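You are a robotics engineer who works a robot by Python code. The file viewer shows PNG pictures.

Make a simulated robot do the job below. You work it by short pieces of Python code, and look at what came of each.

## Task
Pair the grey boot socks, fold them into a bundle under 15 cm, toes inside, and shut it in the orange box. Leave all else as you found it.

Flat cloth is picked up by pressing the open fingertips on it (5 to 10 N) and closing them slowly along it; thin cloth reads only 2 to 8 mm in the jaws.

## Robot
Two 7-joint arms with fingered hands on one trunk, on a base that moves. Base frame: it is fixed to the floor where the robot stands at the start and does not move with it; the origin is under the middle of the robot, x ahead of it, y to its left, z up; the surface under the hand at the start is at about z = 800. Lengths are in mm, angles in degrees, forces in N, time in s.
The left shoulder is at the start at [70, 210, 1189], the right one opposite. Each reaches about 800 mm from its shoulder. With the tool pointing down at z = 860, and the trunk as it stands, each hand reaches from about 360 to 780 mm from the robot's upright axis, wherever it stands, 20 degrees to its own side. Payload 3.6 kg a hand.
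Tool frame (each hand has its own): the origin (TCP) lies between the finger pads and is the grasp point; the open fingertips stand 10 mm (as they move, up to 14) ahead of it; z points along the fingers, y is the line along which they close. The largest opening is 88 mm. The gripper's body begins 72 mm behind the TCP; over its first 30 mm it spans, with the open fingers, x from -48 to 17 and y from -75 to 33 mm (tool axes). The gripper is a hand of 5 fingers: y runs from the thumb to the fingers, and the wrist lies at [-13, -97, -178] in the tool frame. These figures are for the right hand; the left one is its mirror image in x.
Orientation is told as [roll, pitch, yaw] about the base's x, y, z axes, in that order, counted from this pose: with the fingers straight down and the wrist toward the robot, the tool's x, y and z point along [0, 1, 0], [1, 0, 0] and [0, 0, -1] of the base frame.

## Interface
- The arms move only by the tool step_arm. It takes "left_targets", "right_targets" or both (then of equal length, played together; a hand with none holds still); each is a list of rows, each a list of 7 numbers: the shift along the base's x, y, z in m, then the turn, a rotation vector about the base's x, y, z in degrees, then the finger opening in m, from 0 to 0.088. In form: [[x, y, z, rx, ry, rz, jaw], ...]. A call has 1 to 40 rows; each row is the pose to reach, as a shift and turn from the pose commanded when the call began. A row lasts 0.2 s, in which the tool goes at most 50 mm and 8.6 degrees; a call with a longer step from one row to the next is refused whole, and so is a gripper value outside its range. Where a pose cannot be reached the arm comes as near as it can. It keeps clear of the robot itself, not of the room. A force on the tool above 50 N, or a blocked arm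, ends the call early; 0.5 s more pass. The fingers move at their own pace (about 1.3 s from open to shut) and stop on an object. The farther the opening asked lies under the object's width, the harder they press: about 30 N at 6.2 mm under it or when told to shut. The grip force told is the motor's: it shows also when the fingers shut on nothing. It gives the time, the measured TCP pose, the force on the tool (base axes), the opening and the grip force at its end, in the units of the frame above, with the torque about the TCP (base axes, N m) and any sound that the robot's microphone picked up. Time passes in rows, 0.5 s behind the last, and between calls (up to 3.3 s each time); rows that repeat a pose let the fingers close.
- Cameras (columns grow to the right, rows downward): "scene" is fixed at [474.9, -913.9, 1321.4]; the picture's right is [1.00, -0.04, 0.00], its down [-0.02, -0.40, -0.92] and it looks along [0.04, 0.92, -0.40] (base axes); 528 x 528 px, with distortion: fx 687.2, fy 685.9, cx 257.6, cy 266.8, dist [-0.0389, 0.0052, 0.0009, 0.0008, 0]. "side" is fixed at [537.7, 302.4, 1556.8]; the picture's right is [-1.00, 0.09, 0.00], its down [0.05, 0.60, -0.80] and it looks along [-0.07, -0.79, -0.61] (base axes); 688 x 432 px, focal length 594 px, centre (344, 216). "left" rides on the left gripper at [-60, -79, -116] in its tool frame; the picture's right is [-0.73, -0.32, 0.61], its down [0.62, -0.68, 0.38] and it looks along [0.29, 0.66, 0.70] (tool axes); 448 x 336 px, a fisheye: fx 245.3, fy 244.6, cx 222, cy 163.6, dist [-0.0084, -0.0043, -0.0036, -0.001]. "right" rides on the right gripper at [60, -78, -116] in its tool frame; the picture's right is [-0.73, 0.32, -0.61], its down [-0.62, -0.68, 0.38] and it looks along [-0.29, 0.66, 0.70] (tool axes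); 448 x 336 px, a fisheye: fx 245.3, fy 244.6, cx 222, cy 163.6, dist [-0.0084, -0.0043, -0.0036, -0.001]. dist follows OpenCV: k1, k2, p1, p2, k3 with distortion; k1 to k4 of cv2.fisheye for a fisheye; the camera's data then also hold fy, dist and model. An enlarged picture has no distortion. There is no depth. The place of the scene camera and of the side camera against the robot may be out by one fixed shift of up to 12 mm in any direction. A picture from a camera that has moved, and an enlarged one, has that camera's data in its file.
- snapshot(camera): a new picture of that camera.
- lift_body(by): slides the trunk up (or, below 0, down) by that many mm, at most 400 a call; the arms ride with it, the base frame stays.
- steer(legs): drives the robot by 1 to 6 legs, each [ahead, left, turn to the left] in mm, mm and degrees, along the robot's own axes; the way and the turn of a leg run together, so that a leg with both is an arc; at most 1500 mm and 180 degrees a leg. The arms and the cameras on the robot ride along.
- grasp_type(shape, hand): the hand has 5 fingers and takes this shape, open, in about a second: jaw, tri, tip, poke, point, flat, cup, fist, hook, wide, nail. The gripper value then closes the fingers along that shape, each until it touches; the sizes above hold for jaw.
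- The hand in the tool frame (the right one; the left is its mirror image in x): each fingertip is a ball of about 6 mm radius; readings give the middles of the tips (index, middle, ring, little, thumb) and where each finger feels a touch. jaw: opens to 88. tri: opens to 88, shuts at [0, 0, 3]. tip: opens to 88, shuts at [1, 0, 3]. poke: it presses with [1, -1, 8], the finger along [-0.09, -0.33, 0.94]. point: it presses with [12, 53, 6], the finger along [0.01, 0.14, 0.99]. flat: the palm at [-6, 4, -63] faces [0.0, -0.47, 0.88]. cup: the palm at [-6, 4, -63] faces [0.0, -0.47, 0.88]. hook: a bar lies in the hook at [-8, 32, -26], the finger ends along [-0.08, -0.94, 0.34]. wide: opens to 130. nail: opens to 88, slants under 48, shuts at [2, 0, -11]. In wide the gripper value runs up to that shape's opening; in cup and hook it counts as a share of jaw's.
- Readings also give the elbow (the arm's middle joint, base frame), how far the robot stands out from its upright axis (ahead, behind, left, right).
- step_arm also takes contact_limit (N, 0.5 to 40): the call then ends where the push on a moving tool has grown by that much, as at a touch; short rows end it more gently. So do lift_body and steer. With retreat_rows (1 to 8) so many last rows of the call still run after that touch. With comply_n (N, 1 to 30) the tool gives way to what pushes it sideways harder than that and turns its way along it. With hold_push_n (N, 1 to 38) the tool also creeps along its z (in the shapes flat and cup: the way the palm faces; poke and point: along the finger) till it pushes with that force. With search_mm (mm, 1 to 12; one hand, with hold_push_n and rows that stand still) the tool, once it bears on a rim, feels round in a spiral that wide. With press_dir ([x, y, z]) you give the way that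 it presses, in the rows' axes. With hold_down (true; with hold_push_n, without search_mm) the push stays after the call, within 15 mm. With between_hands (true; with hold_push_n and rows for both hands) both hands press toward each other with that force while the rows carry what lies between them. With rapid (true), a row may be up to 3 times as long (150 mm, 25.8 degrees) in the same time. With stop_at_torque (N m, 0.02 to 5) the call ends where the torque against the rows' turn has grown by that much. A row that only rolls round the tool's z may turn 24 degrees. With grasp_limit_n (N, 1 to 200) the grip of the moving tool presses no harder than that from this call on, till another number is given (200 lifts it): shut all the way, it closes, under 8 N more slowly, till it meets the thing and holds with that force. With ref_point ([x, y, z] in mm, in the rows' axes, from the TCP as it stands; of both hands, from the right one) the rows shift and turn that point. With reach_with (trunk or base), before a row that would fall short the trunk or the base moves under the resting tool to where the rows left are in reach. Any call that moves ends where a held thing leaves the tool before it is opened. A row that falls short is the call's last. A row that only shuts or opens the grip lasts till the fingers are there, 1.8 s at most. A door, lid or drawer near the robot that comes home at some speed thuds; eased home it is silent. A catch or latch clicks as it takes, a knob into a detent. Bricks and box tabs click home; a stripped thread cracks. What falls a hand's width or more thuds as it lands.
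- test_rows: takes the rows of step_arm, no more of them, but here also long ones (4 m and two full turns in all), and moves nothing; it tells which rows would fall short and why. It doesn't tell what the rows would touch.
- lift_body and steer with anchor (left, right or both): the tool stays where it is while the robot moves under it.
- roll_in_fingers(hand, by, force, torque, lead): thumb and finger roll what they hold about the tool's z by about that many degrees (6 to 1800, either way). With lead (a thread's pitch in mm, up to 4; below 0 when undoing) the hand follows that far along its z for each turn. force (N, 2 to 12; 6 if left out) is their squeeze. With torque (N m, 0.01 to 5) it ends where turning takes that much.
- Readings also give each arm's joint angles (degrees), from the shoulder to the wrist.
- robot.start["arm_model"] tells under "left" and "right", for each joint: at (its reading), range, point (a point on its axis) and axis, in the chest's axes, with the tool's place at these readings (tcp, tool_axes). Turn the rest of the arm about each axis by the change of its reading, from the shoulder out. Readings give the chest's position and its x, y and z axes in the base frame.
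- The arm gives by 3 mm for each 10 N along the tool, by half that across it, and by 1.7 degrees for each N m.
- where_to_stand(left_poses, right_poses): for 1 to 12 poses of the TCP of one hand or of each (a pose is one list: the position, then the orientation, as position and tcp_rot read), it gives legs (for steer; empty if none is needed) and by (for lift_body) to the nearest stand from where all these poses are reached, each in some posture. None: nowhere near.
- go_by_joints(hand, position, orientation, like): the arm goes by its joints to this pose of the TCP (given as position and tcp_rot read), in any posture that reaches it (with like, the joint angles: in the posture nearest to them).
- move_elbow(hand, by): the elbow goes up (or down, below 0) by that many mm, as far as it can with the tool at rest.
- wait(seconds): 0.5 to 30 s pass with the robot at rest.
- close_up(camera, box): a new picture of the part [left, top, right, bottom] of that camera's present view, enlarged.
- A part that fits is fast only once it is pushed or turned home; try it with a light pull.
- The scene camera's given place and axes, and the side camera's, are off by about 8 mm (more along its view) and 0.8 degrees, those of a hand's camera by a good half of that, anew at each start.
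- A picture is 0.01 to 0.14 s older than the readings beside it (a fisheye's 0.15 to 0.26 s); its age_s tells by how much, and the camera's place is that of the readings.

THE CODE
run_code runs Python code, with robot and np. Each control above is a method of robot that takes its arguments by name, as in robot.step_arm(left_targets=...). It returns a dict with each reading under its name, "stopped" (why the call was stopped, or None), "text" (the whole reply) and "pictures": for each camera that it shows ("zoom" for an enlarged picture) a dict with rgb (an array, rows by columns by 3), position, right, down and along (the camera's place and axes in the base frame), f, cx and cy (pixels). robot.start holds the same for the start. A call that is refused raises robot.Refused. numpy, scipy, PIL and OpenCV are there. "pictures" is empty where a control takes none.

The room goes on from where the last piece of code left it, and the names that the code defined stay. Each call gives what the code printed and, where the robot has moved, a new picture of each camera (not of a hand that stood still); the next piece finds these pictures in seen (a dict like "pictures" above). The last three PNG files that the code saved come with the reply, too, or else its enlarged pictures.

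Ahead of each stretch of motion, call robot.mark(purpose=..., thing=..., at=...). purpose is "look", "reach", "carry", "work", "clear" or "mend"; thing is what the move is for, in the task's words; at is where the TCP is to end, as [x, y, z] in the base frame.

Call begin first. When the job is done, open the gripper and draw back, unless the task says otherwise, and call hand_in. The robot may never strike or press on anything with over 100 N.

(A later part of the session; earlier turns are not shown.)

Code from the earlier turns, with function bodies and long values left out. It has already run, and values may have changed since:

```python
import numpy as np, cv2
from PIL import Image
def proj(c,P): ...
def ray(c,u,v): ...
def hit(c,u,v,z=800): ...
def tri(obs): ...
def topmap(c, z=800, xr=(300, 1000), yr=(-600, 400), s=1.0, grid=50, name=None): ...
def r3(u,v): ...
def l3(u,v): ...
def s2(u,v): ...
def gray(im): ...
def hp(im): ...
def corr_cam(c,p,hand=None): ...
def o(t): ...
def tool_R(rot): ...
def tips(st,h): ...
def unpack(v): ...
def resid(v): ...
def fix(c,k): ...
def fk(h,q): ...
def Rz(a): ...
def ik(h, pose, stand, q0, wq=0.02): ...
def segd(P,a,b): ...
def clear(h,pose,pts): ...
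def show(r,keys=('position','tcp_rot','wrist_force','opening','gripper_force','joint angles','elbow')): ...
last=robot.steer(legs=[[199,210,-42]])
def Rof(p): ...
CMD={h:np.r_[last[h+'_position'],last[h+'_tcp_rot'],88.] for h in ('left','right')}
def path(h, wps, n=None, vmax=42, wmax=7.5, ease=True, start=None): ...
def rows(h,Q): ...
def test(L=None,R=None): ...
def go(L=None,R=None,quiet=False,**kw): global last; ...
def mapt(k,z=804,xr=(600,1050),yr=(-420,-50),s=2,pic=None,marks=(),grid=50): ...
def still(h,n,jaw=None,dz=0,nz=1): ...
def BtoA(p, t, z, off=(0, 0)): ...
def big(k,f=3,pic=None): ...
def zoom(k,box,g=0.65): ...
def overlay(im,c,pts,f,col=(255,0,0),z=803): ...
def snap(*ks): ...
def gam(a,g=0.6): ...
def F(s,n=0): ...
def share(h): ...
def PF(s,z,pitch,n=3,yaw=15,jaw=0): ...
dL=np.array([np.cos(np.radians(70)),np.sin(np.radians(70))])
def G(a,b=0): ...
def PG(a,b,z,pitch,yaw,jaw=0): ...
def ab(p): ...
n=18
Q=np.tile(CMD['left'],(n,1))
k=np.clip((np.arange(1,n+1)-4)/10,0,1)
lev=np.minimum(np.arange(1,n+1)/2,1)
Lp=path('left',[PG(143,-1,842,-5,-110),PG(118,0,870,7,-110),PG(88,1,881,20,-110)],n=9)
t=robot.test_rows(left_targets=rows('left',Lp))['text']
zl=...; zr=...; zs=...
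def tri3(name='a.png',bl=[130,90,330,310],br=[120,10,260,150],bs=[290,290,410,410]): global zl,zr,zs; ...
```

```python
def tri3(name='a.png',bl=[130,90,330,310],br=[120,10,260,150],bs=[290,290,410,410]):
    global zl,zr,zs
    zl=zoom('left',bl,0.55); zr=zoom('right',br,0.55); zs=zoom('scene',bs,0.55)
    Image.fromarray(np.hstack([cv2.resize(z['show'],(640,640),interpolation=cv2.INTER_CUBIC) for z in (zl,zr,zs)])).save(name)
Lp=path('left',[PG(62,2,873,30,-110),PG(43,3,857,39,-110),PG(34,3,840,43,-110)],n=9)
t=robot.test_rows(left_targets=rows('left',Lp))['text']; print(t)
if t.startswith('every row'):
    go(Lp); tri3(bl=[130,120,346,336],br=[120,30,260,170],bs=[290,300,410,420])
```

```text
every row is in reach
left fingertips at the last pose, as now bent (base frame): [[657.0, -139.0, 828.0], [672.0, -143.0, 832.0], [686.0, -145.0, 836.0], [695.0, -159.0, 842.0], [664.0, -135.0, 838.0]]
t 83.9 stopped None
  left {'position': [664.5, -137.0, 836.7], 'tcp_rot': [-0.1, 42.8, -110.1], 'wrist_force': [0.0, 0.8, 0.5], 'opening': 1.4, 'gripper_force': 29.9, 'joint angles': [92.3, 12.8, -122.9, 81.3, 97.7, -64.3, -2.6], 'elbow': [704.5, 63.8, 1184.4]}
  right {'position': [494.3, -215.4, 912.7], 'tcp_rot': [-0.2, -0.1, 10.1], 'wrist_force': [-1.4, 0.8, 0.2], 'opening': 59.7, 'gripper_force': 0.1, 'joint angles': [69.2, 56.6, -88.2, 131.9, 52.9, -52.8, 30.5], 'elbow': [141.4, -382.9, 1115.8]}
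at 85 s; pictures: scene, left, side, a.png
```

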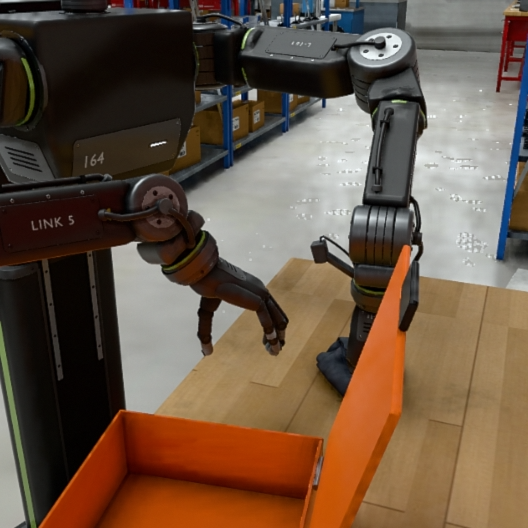

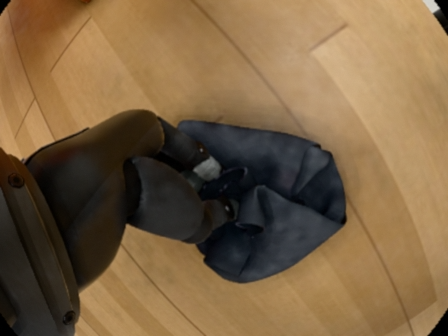

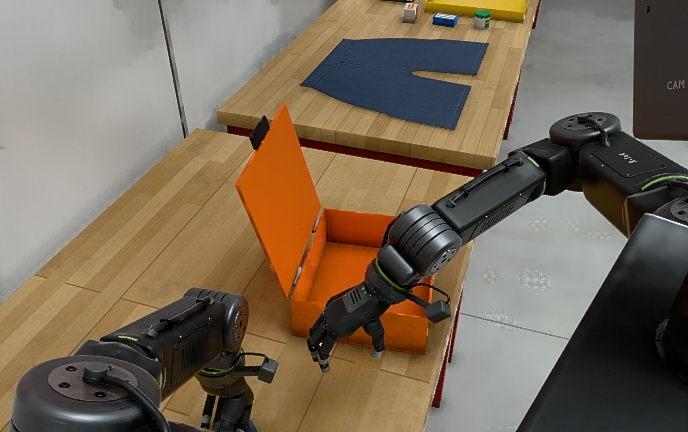

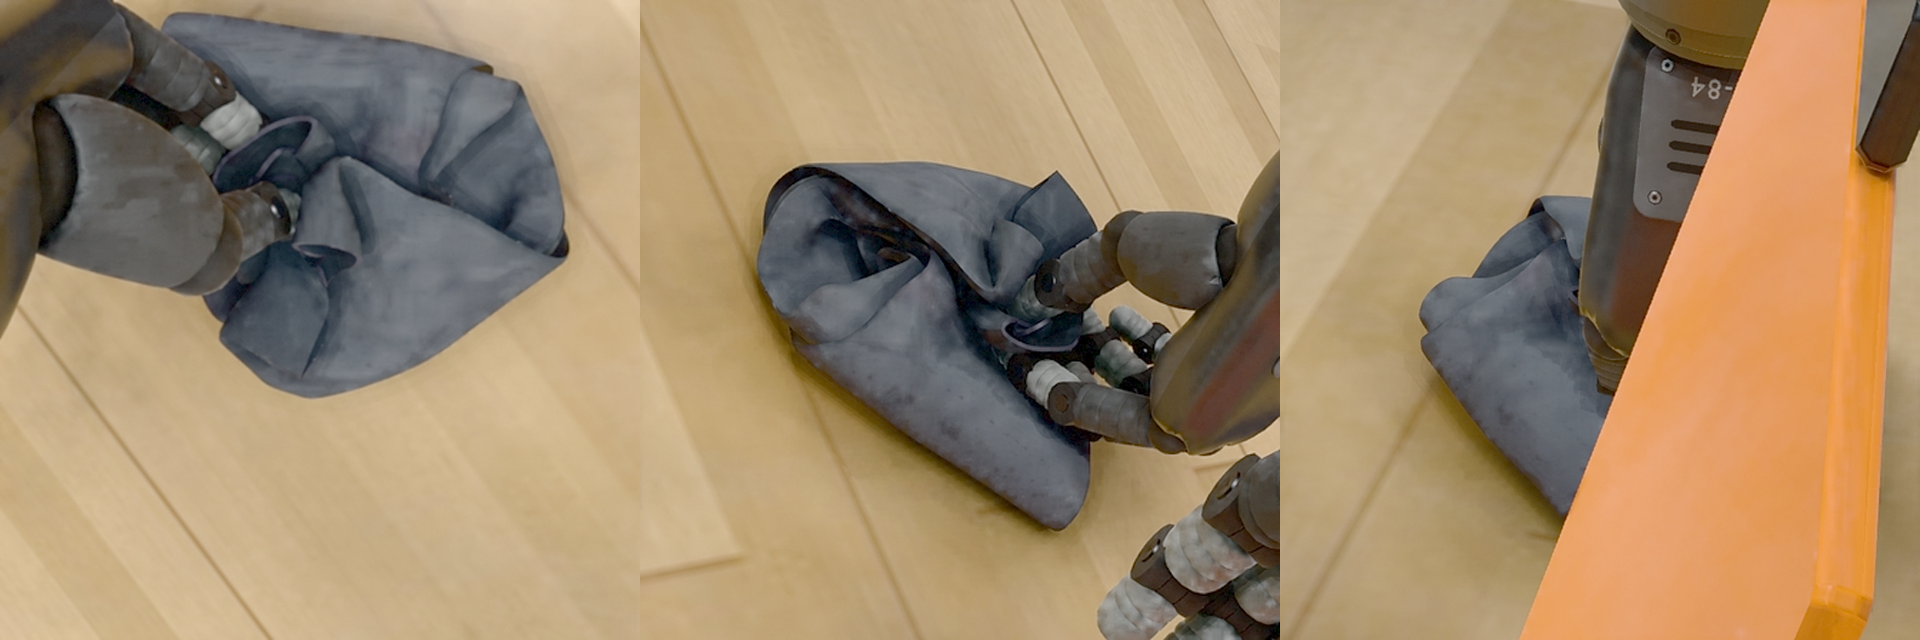

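```python
pp=snap('left','right')
Image.fromarray(np.hstack([gam(mapt(k,z=818,xr=(560,780),yr=(-230,0),s=3.4,pic=pp,marks=[G(a) for a in (0,100)])) for k in ('left','right',)])).save('m.png')
cl,cr=fix(zl,'left'),fix(zr,'right'); f=640/448
for n,ob in {'inner cuff fold':[(cl,565/f,255/f),(cr,140/f,185/f)],'inner heel':[(cl,495/f,70/f),(cr,152/f,342/f)],'outer heel':[(cl,168/f,15/f),(cr,420/f,527/f)],'cuff corner':[(cl,305/f,375/f),(cr,417/f,172/f)]}.items():
    p,e=tri(ob); print(n,p,e,ab(p))
```

```text
inner cuff fold [637.9 -60.2 819.4] [1.1 1.1] [ 97. -49. 819.]
inner heel [ 602.9 -102.3  813. ] [0.2 0.2] [ 45. -68. 813.]
outer heel [ 637.3 -197.2  811.8] [0.8 0.8] [-32.  -3. 812.]
cuff corner [ 680.7 -112.6  870.6] [0.8 0.8] [ 62.   9. 871.]
at 85 s; pictures: m.png
```

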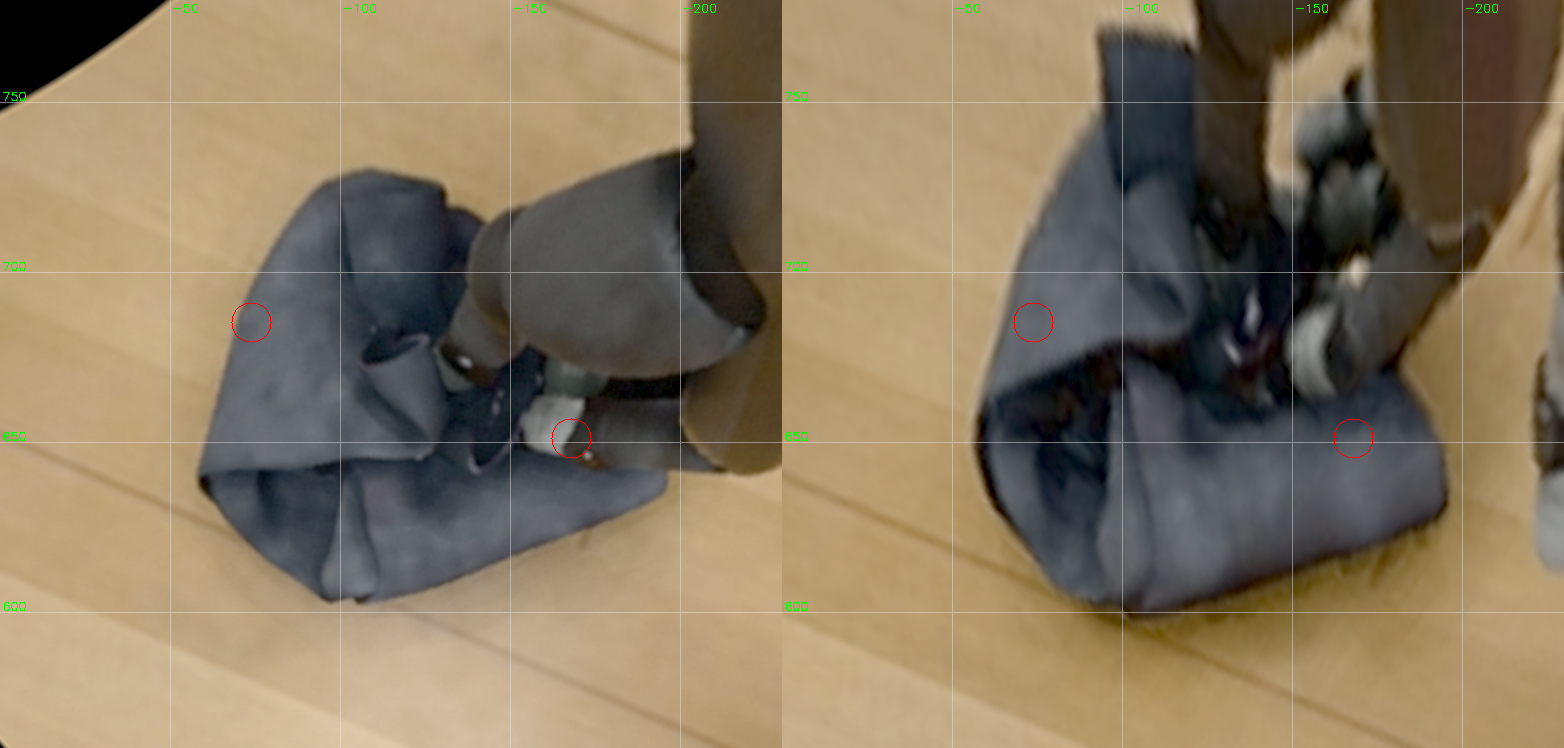

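```python
Lp=path('left',[PG(24,4,838,45,-110),PG(19,4,828,46,-110)],n=5)
go(Lp)
tri3('b.png',bl=[130,120,346,336],br=[120,30,260,170],bs=[290,300,410,420])
robot.mark(purpose='clear',thing='sock bundle',at=[735,20,915])
Q=still('left',4,jaw=20)
Lp=path('left',[PG(0,4,838,42,-110,24),PG(-10,4,872,34,-110,28),PG(25,8,915,20,-109,36),PG(120,20,925,4,-106,50),[735,20,915,0,0,-105,56]],start=Q[-1],n=20)
Lp=np.r_[Q,Lp]
t=robot.test_rows(left_targets=rows('left',Lp))['text']; print(t)
if t.startswith('every row') and last['stopped'] is None:
    go(Lp); tri3(bl=[170,50,330,210],br=[120,30,260,170],bs=[290,300,410,420])
    pp=snap('left','right')
    Image.fromarray(np.hstack([gam(mapt(k,z=818,xr=(560,780),yr=(-230,0),s=3.4,pic=pp,marks=[G(a) for a in (0,100)])) for k in ('left','right',)])).save('m.png')
```

```text
t 86.8 stopped None
  left {'position': [659.7, -151.7, 826.3], 'tcp_rot': [-0.4, 45.9, -110.2], 'wrist_force': [0.9, 1.2, 6.0], 'opening': 1.5, 'gripper_force': 30.0, 'joint angles': [87.8, 8.5, -120.0, 73.2, 96.5, -69.3, -4.5], 'elbow': [689.3, 45.9, 1160.4]}
  right {'position': [494.2, -215.3, 912.8], 'tcp_rot': [-0.2, -0.1, 10.1], 'wrist_force': [-0.4, 0.1, 0.5], 'opening': 59.7, 'gripper_force': 0.1, 'joint angles': [69.1, 56.6, -88.3, 131.8, 52.8, -52.7, 30.4], 'elbow': [145.6, -381.8, 1121.5]}
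every row is in reach
left fingertips at the last pose, as now bent (base frame): [[726.0, 12.0, 909.0], [741.0, 13.0, 911.0], [756.0, 13.0, 912.0], [768.0, 7.0, 923.0], [734.0, 22.0, 912.0]]
t 92.9 stopped None
  left {'position': [733.7, 20.6, 912.5], 'tcp_rot': [0.3, -0.2, -104.7], 'wrist_force': [0.2, 0.3, -0.6], 'opening': 55.5, 'gripper_force': 0.0, 'joint angles': [88.8, 76.8, -108.7, 118.2, 99.2, -38.7, -31.5], 'elbow': [714.2, 386.1, 1184.2]}
  right {'position': [494.2, -214.7, 912.5], 'tcp_rot': [-0.2, -0.1, 10.1], 'wrist_force': [0.0, 0.3, -0.5], 'opening': 59.7, 'gripper_force': 0.0, 'joint angles': [68.5, 56.4, -88.6, 131.3, 52.1, -52.2, 30.4], 'elbow': [143.9, -382.3, 1124.1]}
at 93 s; pictures: scene, left, side, b.png, a.png, m.png
```

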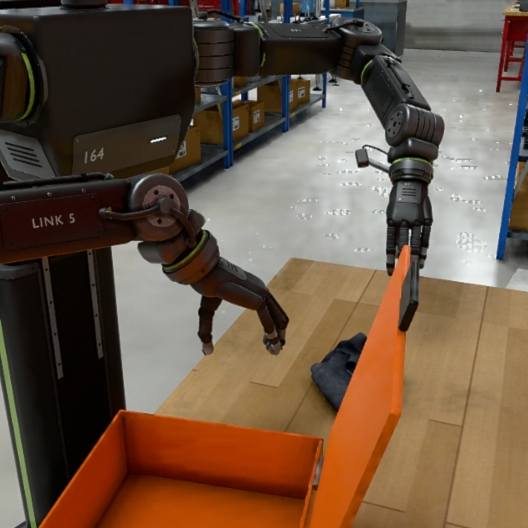

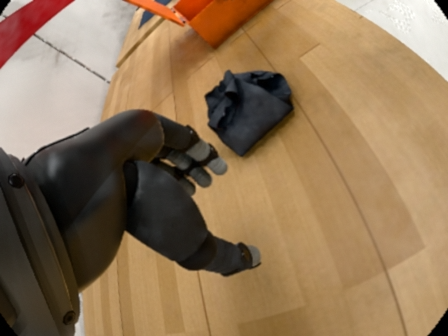

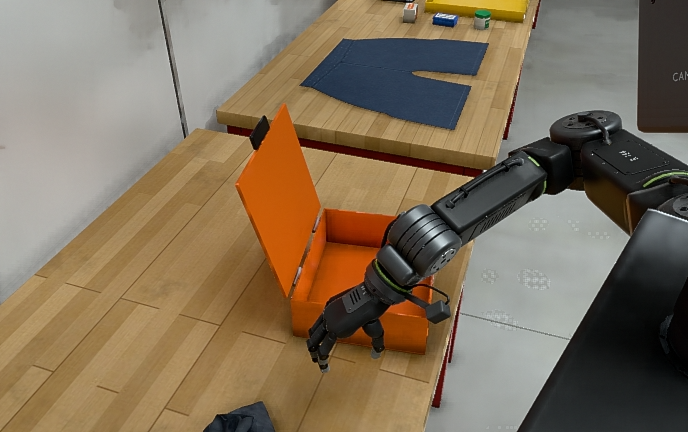

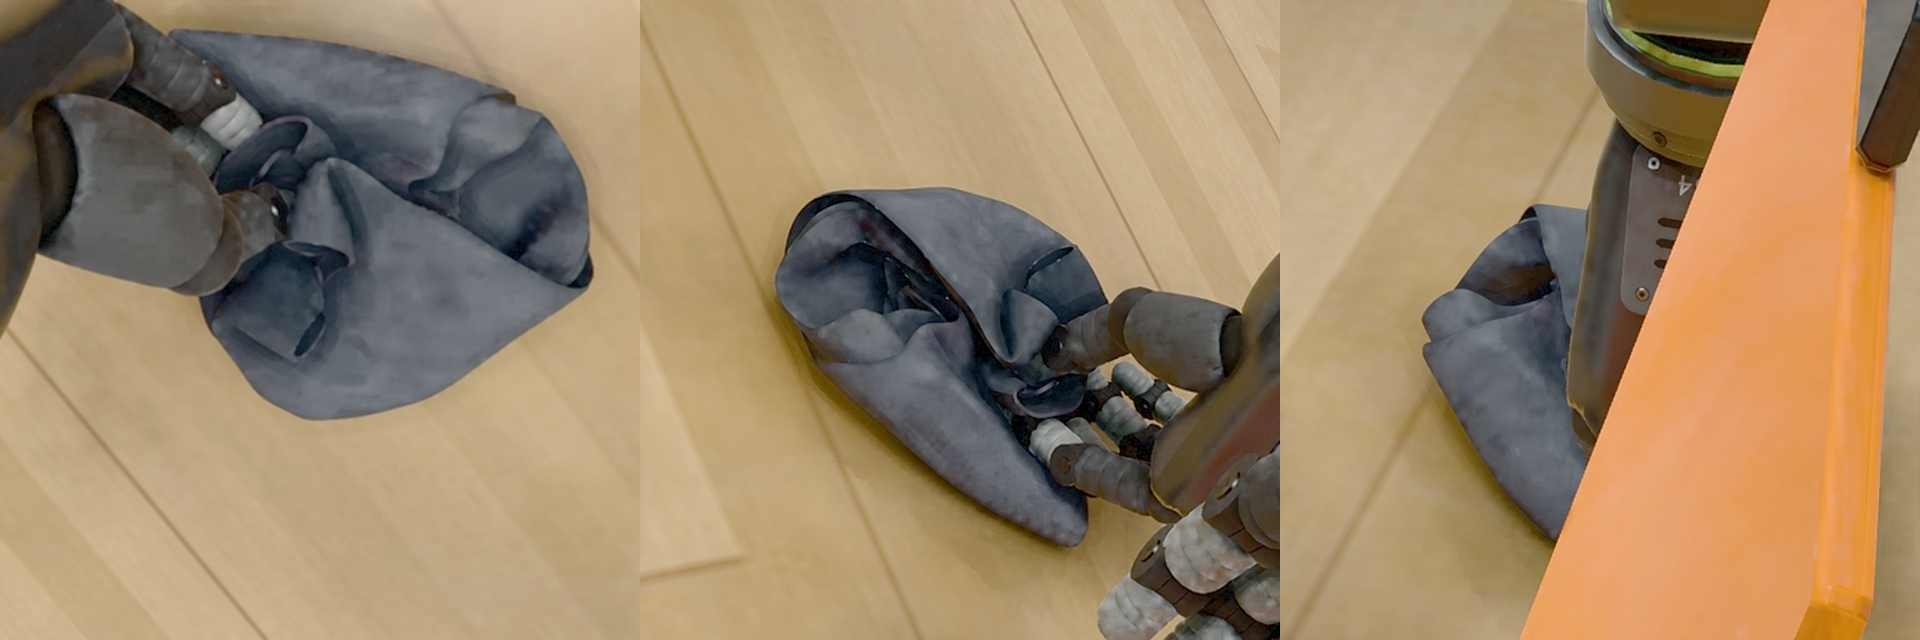

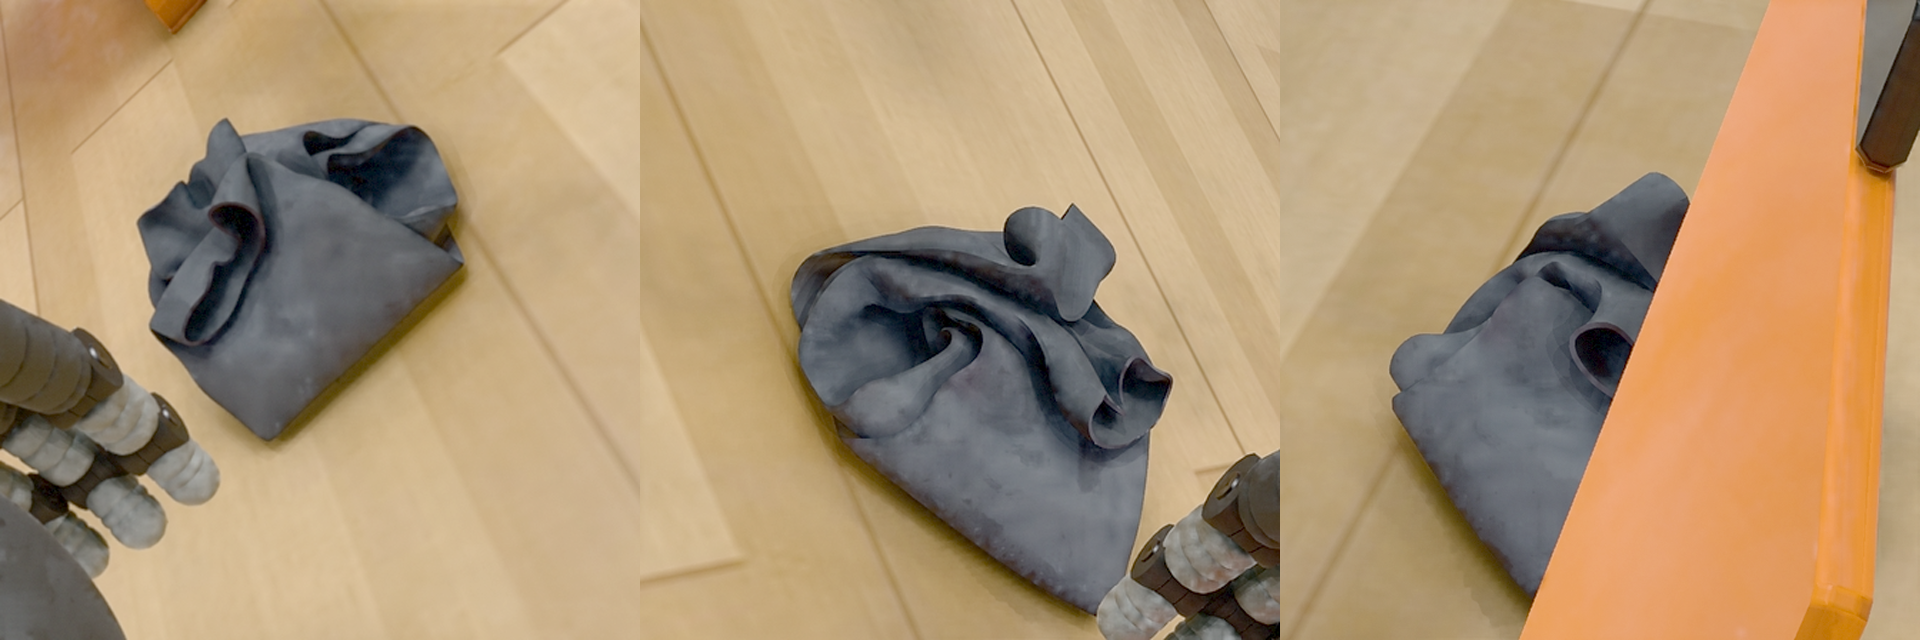

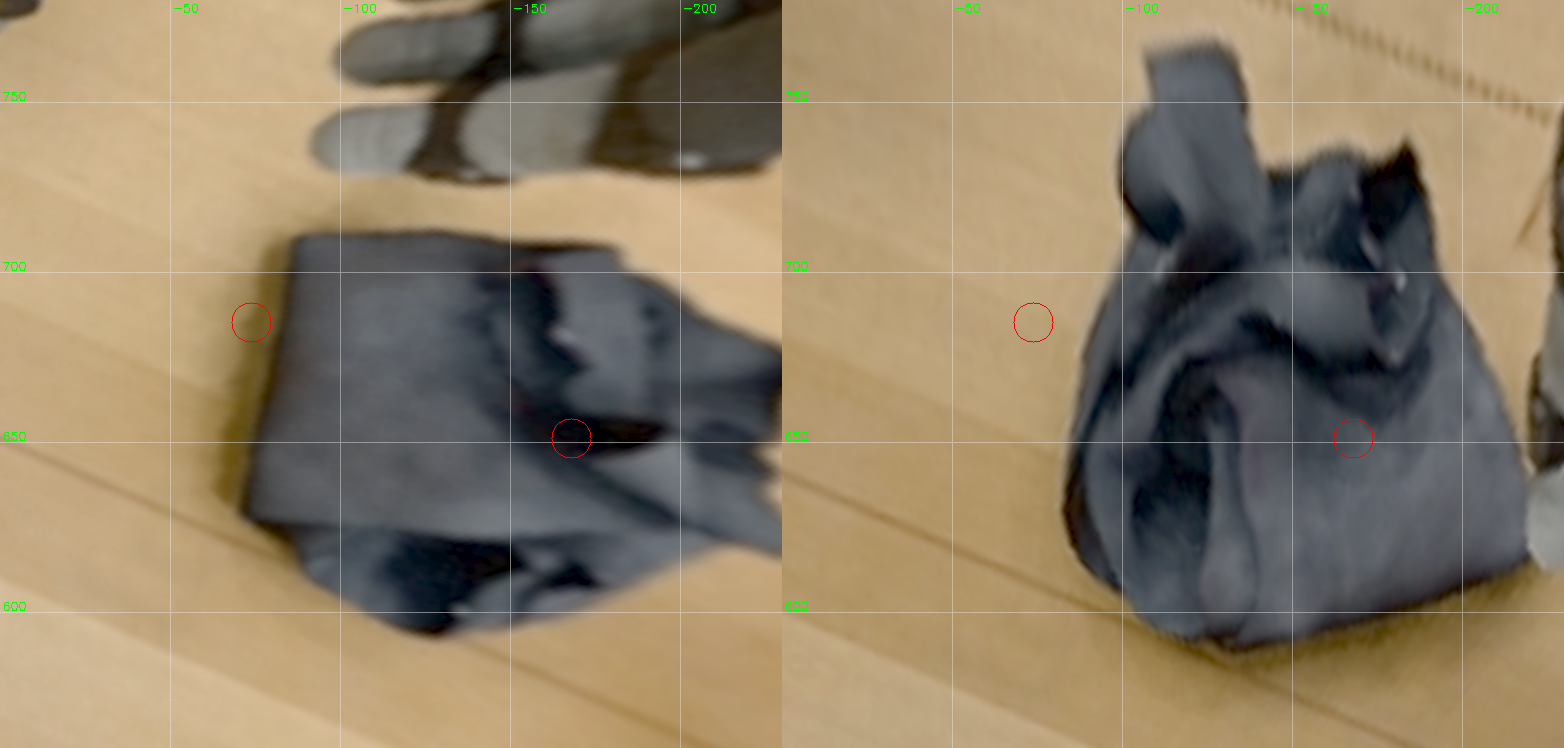

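```python
zl=zoom('left',[195,55,305,165],0.55); zr=zoom('right',[135,55,250,185],0.55); zd=zoom('side',[180,370,300,432],0.55); zs=zoom('scene',[300,325,390,415],0.55)
def gridimg(z,f=2):
    im=cv2.resize(z['show'],None,fx=f,fy=f,interpolation=cv2.INTER_CUBIC); return im
Image.fromarray(np.hstack([gridimg(zl),gridimg(zr)])).save('a.png'); Image.fromarray(gridimg(zd,1.5)).save('b.png'); Image.fromarray(gridimg(zs,1.5)).save('c.png')
```

```text
at 93 s; pictures: a.png, b.png, c.png
```

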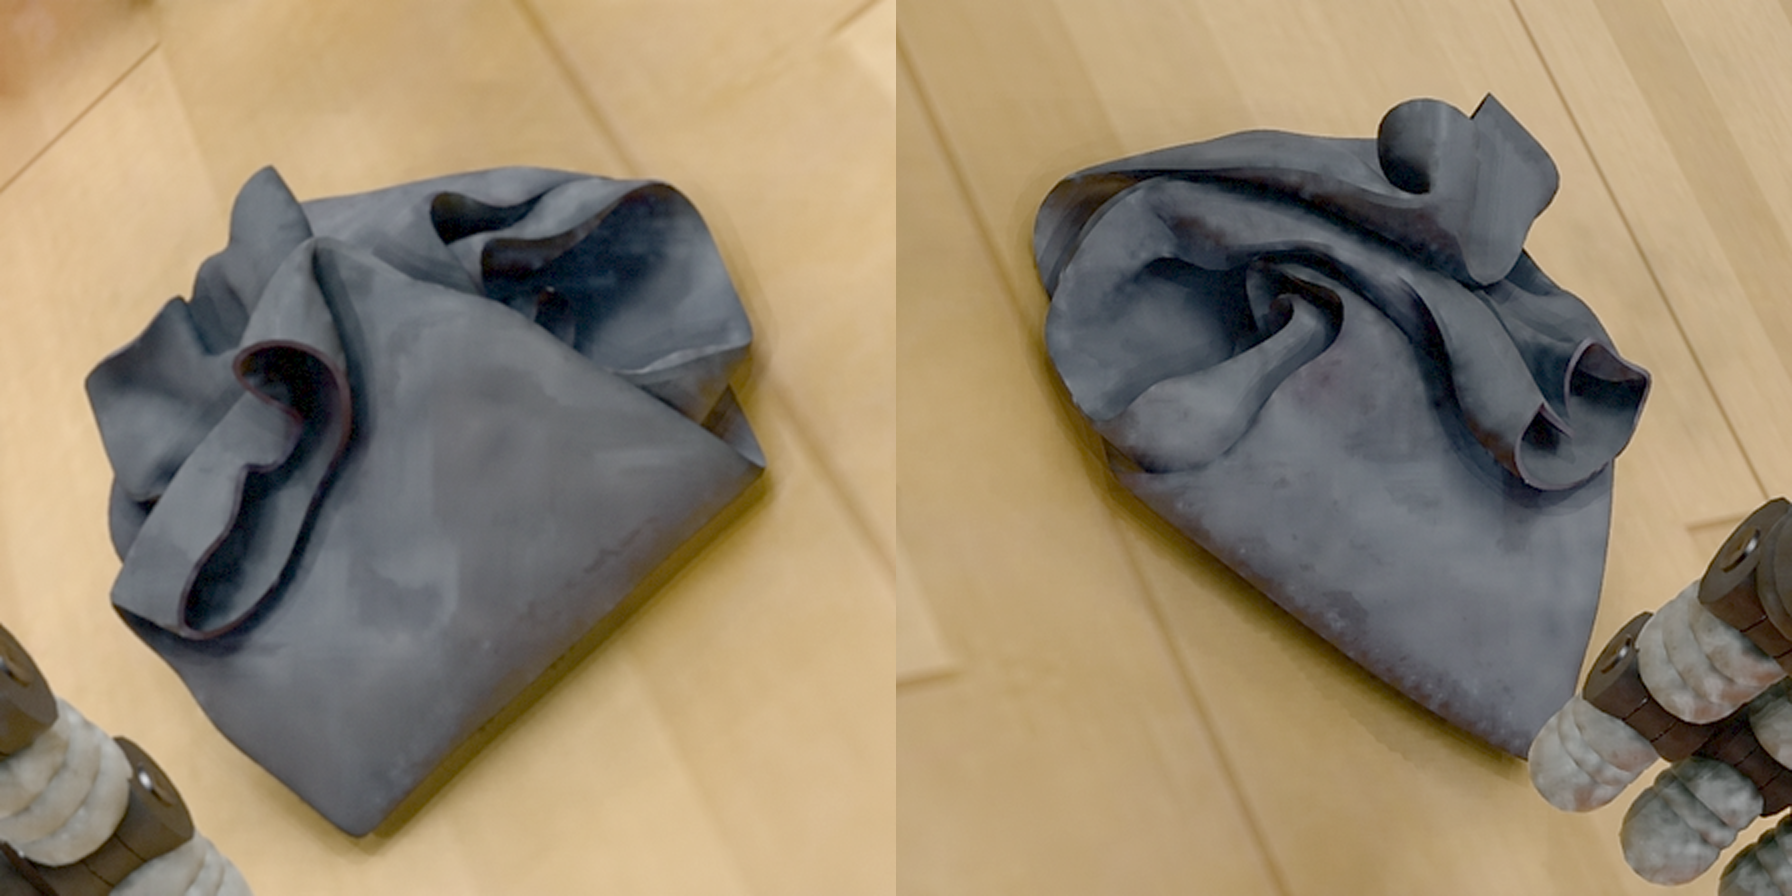

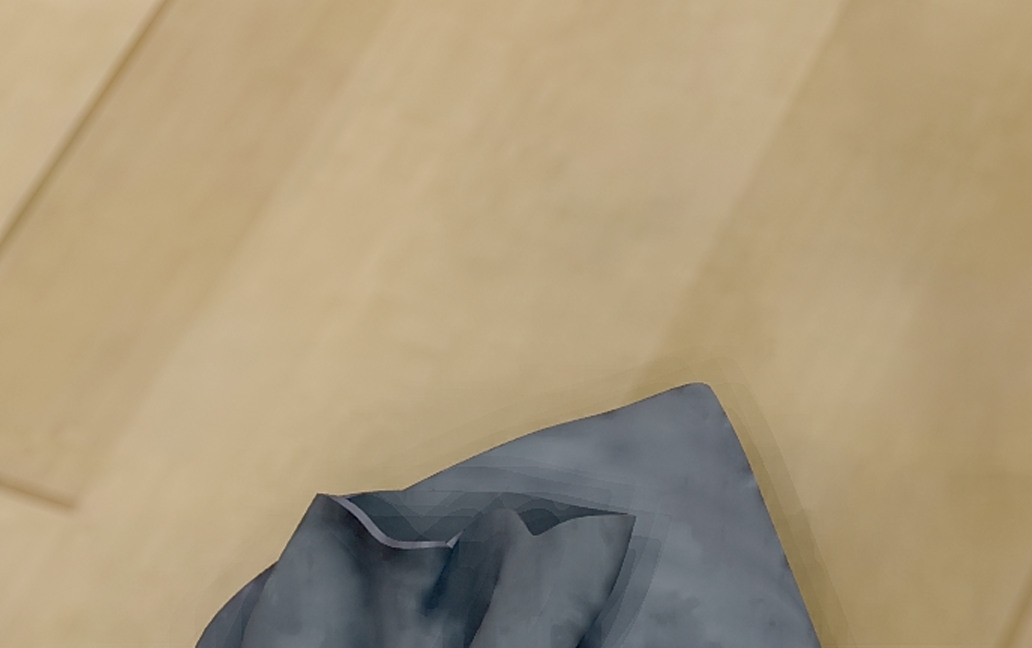

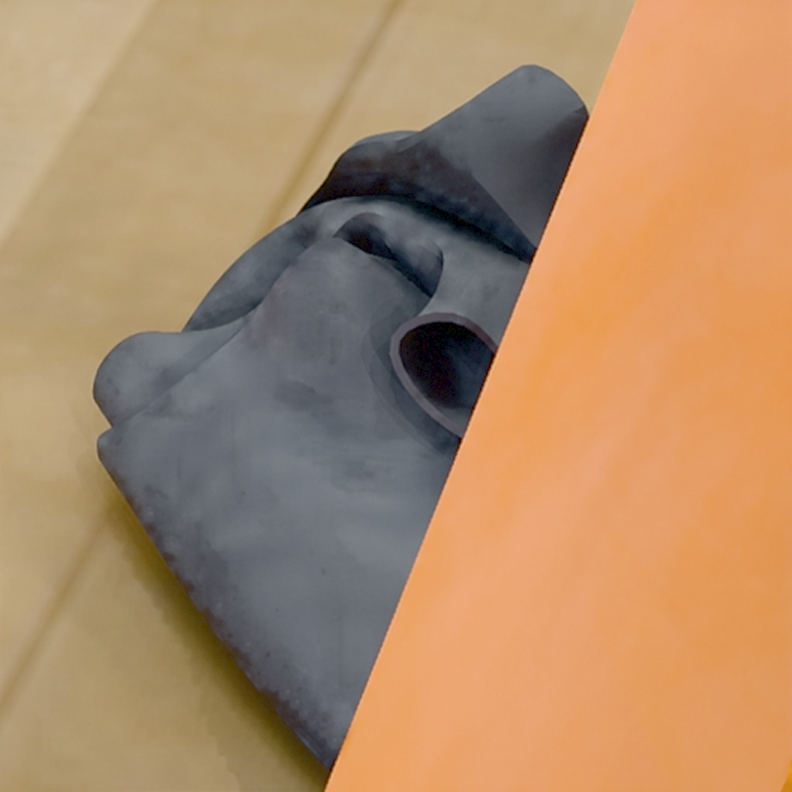

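```python
cl,cr,cd,cs_=fix(zl,'left'),fix(zr,'right'),fix(zd,'side'),fix(zs,'scene')
B={}
for n,ob in {'heel':[(cd,702/1.5,383/1.5),(cr,(1545-896)/2,765/2)],'inner cuff fold':[(cl,763/2,462/2),(cr,(1050-896)/2,192/2)],
             'inner heel':[(cl,665/2,185/2),(cr,(1085-896)/2,412/2),(cs_,100/1.5,375/1.5)],
             'A cuff top':[(cl,280/2,343/2),(cr,(1420-896)/2,100/2),(cs_,530/1.5,67/1.5)],
             'B cuff':[(cl,88/2,382/2),(cd,318/1.5,494/1.5),(cr,(1650-896)/2,372/2)]}.items():
    p,e=tri(ob); B[n]=p; print(n,p,e)
for z in (808,815,822): print(z,hit(cl,358/2,835/2,z).round(),hit(cd,702/1.5,383/1.5,z).round())
B['outer cuff fold']=hit(cl,358/2,835/2,813)
for a in B:
    print(a,[int(np.linalg.norm(B[a]-B[b])) for b in B])
```

```text
heel [ 620.8 -226.8  816.9] [1.1 1.1]
inner cuff fold [627.3 -79.5 810.2] [3.5 3.5]
inner heel [ 593.  -122.2  819.8] [1.4 1.7 0.5]
A cuff top [ 658.8 -116.7  868.3] [0.8 0.8 0.8]
B cuff [ 678.3 -182.7  854.1] [3.7 2.7 2.2]
808 [711. -95. 808.] [ 622. -234.  808.]
815 [711. -88. 815.] [ 622. -229.  815.]
822 [710. -82. 822.] [ 621. -224.  822.]
heel [0, 147, 108, 127, 81, 163]
inner cuff fold [147, 0, 55, 75, 123, 84]
inner heel [108, 55, 0, 81, 110, 122]
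A cuff top [127, 75, 81, 0, 70, 80]
B cuff [81, 123, 110, 70, 0, 106]
outer cuff fold [163, 84, 122, 80, 106, 0]
at 93 s; pictures: none, as the robot has not moved
```

```python
for n,ob in {'outer corner':[(cl,190/2,637/2),(cr,(1490-896)/2,95/2)],'Z inner':[(cl,320/2,243/2),(cr,(1490-896)/2,283/2)],'Z outer':[(cl,113/2,600/2),(cr,(1557-896)/2,180/2)],
             'Z outer b':[(cl,113/2,600/2),(cr,(1490-896)/2,95/2)],'notch':[(cl,248/2,467/2),(cr,(1472-896)/2,118/2)],
             'B inner':[(cl,270/2,168/2),(cr,(1520-896)/2,470/2),(cs_,395/1.5,350/1.5)],'B inner b':[(cd,633/1.5,516/1.5),(cr,(1520-896)/2,470/2),(cs_,395/1.5,350/1.5)],
             'packet outer':[(cl,110/2,510/2),(cd,225/1.5,610/1.5)]}.items():
    p,e=tri(ob); print(n,p,e)
# visual hull from the four views
def sockmask(z):
    a=z['rgb'].astype(int); m=((a[...,2]>=a[...,0]-12)).astype(np.uint8); return m
xs=np.arange(570,740,2.);ys=np.arange(-250,-60,2.);zs_=np.arange(801,880,2.)
X,Y,Z=np.meshgrid(xs,ys,zs_,indexing='ij'); Pv=np.stack([X,Y,Z],-1); occ=np.ones(X.shape,bool)
for c,z in ((cl,zl),(cr,zr),(cd,zd),(cs_,zs)):
    a=z['rgb'].astype(int); wood=(a[...,0]>a[...,2]+25)&(a[...,1]>0.68*a[...,0])&(a[...,0]>70)
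    uv=np.round(proj(c,Pv)).astype(int); ins=(uv[...,0]>=0)&(uv[...,0]<a.shape[1])&(uv[...,1]>=0)&(uv[...,1]<a.shape[0])
    w=np.zeros(X.shape,bool); w[ins]=wood[uv[...,1][ins],uv[...,0][ins]]; occ&=~w
hm=np.where(occ.any(2),(occ*Z).max(2),800)
im=cv2.applyColorMap(np.clip((hm-800)*3.2,0,255).astype(np.uint8)[::-1,::-1],cv2.COLORMAP_JET)[...,::-1]
im=cv2.resize(np.ascontiguousarray(im),None,fx=8,fy=8,interpolation=cv2.INTER_NEAREST)
for x in range(580,740,20): cv2.putText(im,str(x),(2,int((739-x)*4)),0,0.45,(255,255,255),1)
for y in range(-240,-60,20): cv2.putText(im,str(y),(int((-61-y)*4),14),0,0.45,(255,255,255),1)
Image.fromarray(im).save('m.png')
```

```text
outer corner [ 704.2 -116.2  850.2] [3.5 3.5]
Z inner [ 641.8 -146.5  859.4] [6.7 6.7]
Z outer [ 707.2 -138.7  849.1] [2.2 2.2]
Z outer b [ 704.  -120.2  856.8] [3.1 3.1]
notch [ 677.8 -120.8  859. ] [3.9 3.9]
B inner [ 628.8 -176.1  853.6] [2.5 2.5 2.4]
B inner b [ 627.5 -177.4  855.9] [0.9 1.5 1.4]
packet outer [ 694.5 -181.9  829.6] [0.5 0.5]
at 93 s; pictures: m.png
```

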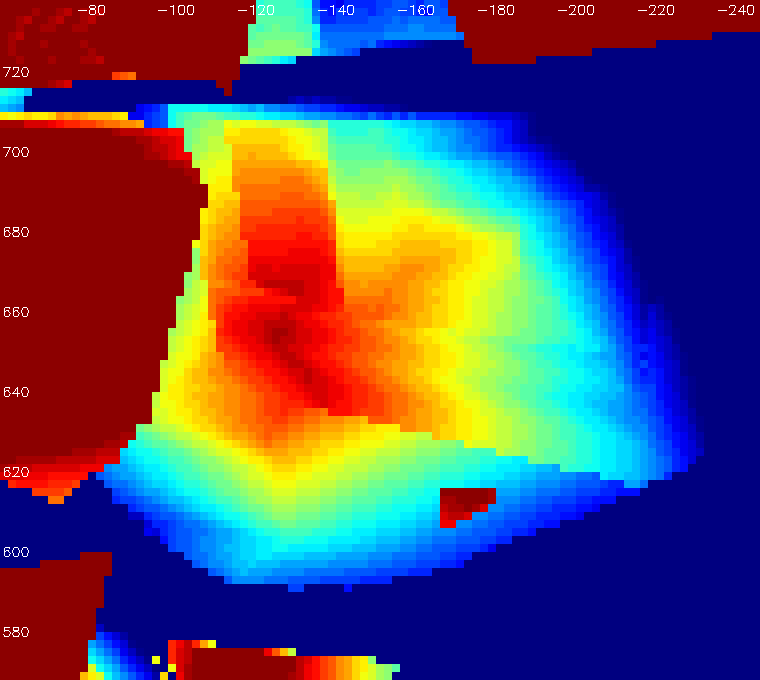

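```python
robot.mark(purpose='reach',thing='outer cuff of the sock bundle',at=[680,-127,845])
Lp=path('left',[[702,-70,908,0,-3,-102,44],[682,-122,885,0,-5,-100,38],[680,-127,848,0,-6,-100,38]],n=11)
t=robot.test_rows(left_targets=rows('left',Lp))['text']; print(t)
if t.startswith('every row'):
    go(Lp); print(tips(last,'left').round()); tri3(bl=[130,110,330,310],br=[130,30,270,170],bs=[290,300,410,420])
```

```text
every row is in reach
left fingertips at the last pose, as now bent (base frame): [[668.0, -159.0, 846.0], [683.0, -161.0, 846.0], [696.0, -164.0, 849.0], [709.0, -166.0, 859.0], [685.0, -94.0, 839.0]]
t 95.6 stopped None
  left {'position': [679.2, -125.7, 846.0], 'tcp_rot': [-0.1, -6.1, -100.1], 'wrist_force': [0.7, -0.5, -0.1], 'opening': 38.0, 'gripper_force': 0.2, 'joint angles': [77.0, 49.3, -107.5, 107.3, 65.0, -24.0, 10.3], 'elbow': [746.1, 250.4, 1134.2]}
  right {'position': [494.0, -215.2, 912.3], 'tcp_rot': [-0.2, -0.1, 10.1], 'wrist_force': [-0.3, 0.8, -0.5], 'opening': 59.7, 'gripper_force': 0.1, 'joint angles': [68.5, 56.5, -88.6, 131.4, 52.0, -52.3, 30.5], 'elbow': [143.9, -382.3, 1124.1]}
[[ 669. -150.  844.]
 [ 683. -152.  845.]
 [ 698. -155.  849.]
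 [ 709. -158.  859.]
 [ 684. -101.  840.]]
at 96 s; pictures: scene, left, side, a.png
```

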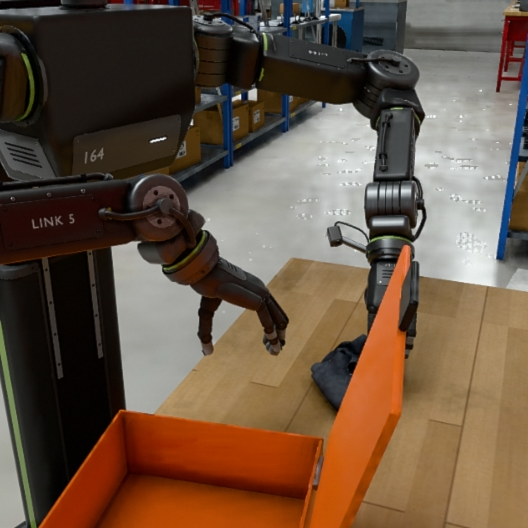

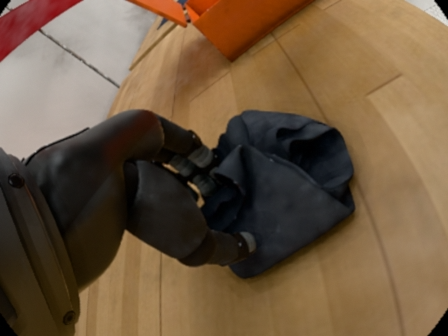

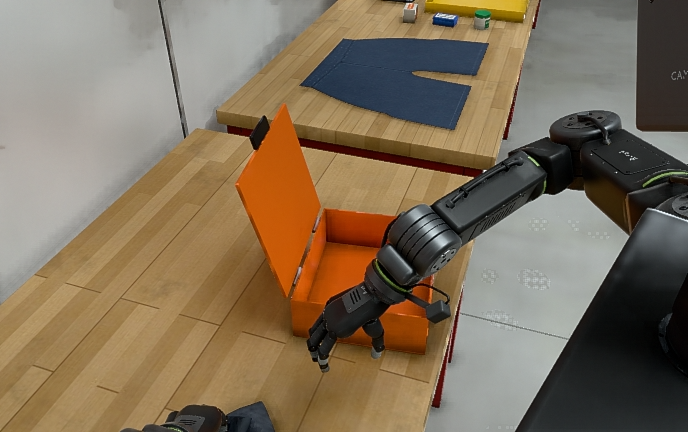

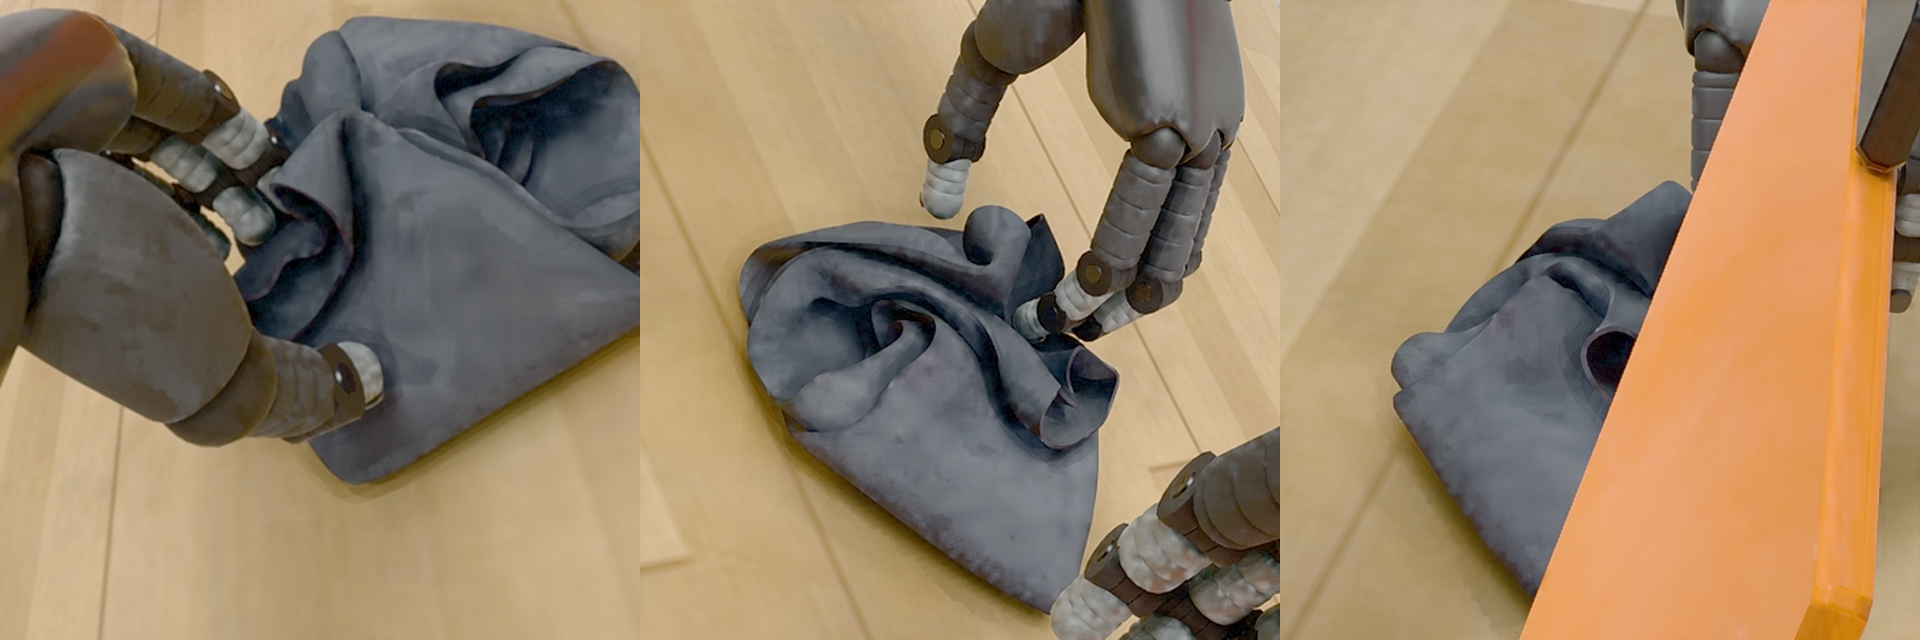

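```python
n=9
Q=np.tile(CMD['left'],(n,1)); Q[:,6]=np.r_[np.linspace(38,0,8)[1:],0,0]
k=np.clip(np.arange(1,n+1)/7,0,1); Q[:,:2]+=np.outer(k,[-1.5,-8]); Q[:,2]-=2*k
robot.mark(purpose='work',thing='pull the cuff to tighten the sock bundle',at=[652,-187,850])
go(Q)
if last['left_opening']>1.0 or True:
    tri3('b.png',bl=[130,110,330,310],br=[130,30,270,170],bs=[290,300,410,420])
```

```text
t 98.1 stopped None
  left {'position': [678.9, -135.6, 843.6], 'tcp_rot': [-0.1, -6.1, -100.0], 'wrist_force': [0.1, 0.3, 0.2], 'opening': 0.0, 'gripper_force': 27.6, 'joint angles': [76.6, 47.7, -107.0, 105.9, 64.9, -24.2, 10.7], 'elbow': [749.2, 243.2, 1135.3]}
  right {'position': [494.0, -215.2, 912.3], 'tcp_rot': [-0.2, -0.1, 10.1], 'wrist_force': [0.1, 0.1, -1.1], 'opening': 59.7, 'gripper_force': 0.0, 'joint angles': [68.5, 56.5, -88.6, 131.4, 52.0, -52.3, 30.5], 'elbow': [143.9, -382.3, 1124.1]}
   left_mean force [-0.37, -0.03, 0.14]
   right_mean force [-0.16, -0.03, 0.09]
at 99 s; pictures: scene, left, side, b.png
```

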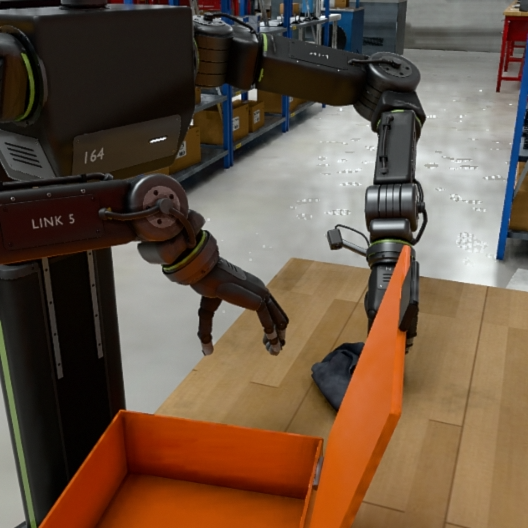

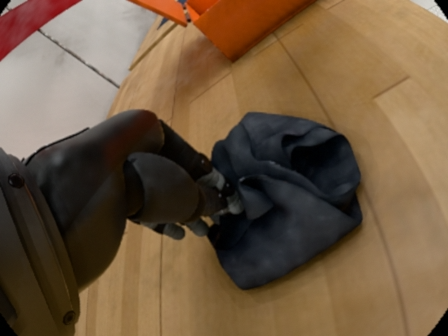

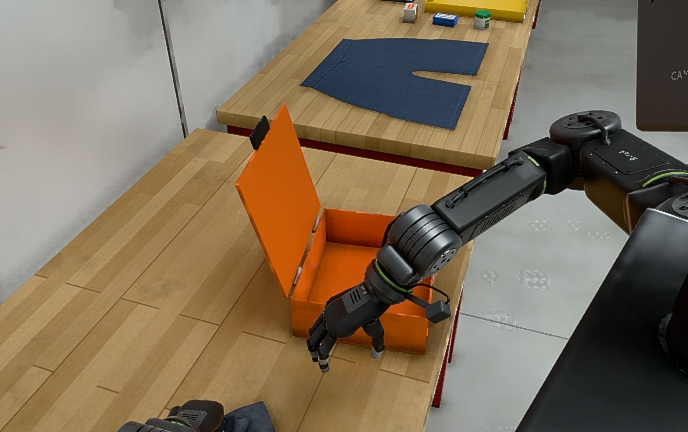

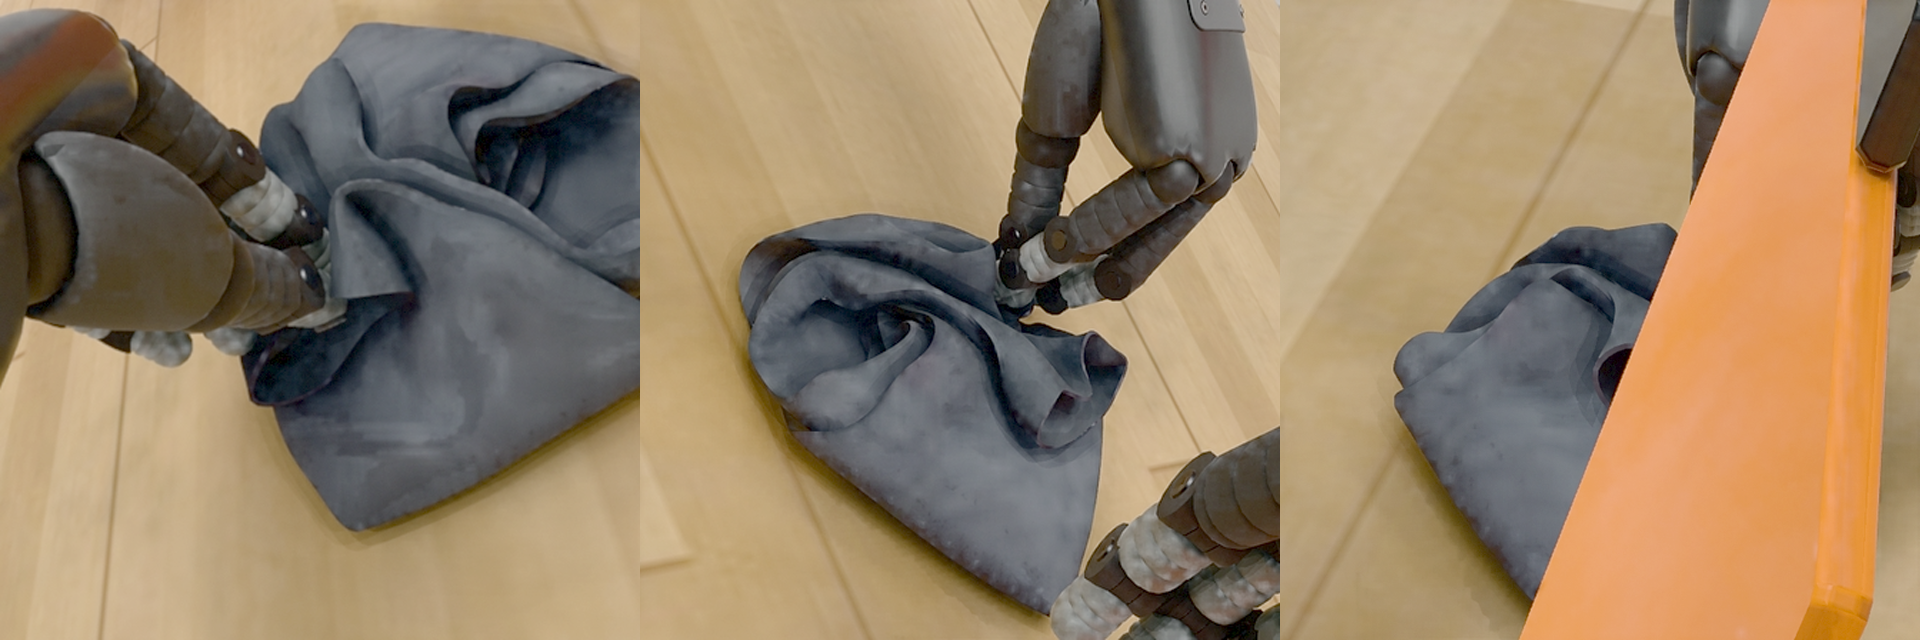

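```python
print(last['left_fingertips'], tips(last,'left').round())
za=zoom('left',[185,165,285,265],0.45); zb=zoom('right',[185,65,255,135],0.45); zc=zoom('side',[170,385,280,432],0.45)
Image.fromarray(np.hstack([gridimg(za),gridimg(zb)])).save('a.png'); Image.fromarray(gridimg(zc,1.3)).save('b.png')
```

```text
[[-4.9, 0.5, 2.6], [10.8, 0.4, 5.1], [23.5, -1.3, -0.7], [35.1, 0.3, -10.1], [-0.3, -5.5, 3.9]] [[ 674. -136.  841.]
 [ 689. -138.  839.]
 [ 702. -138.  844.]
 [ 714. -141.  854.]
 [ 679. -131.  839.]]
at 99 s; pictures: a.png, b.png
```

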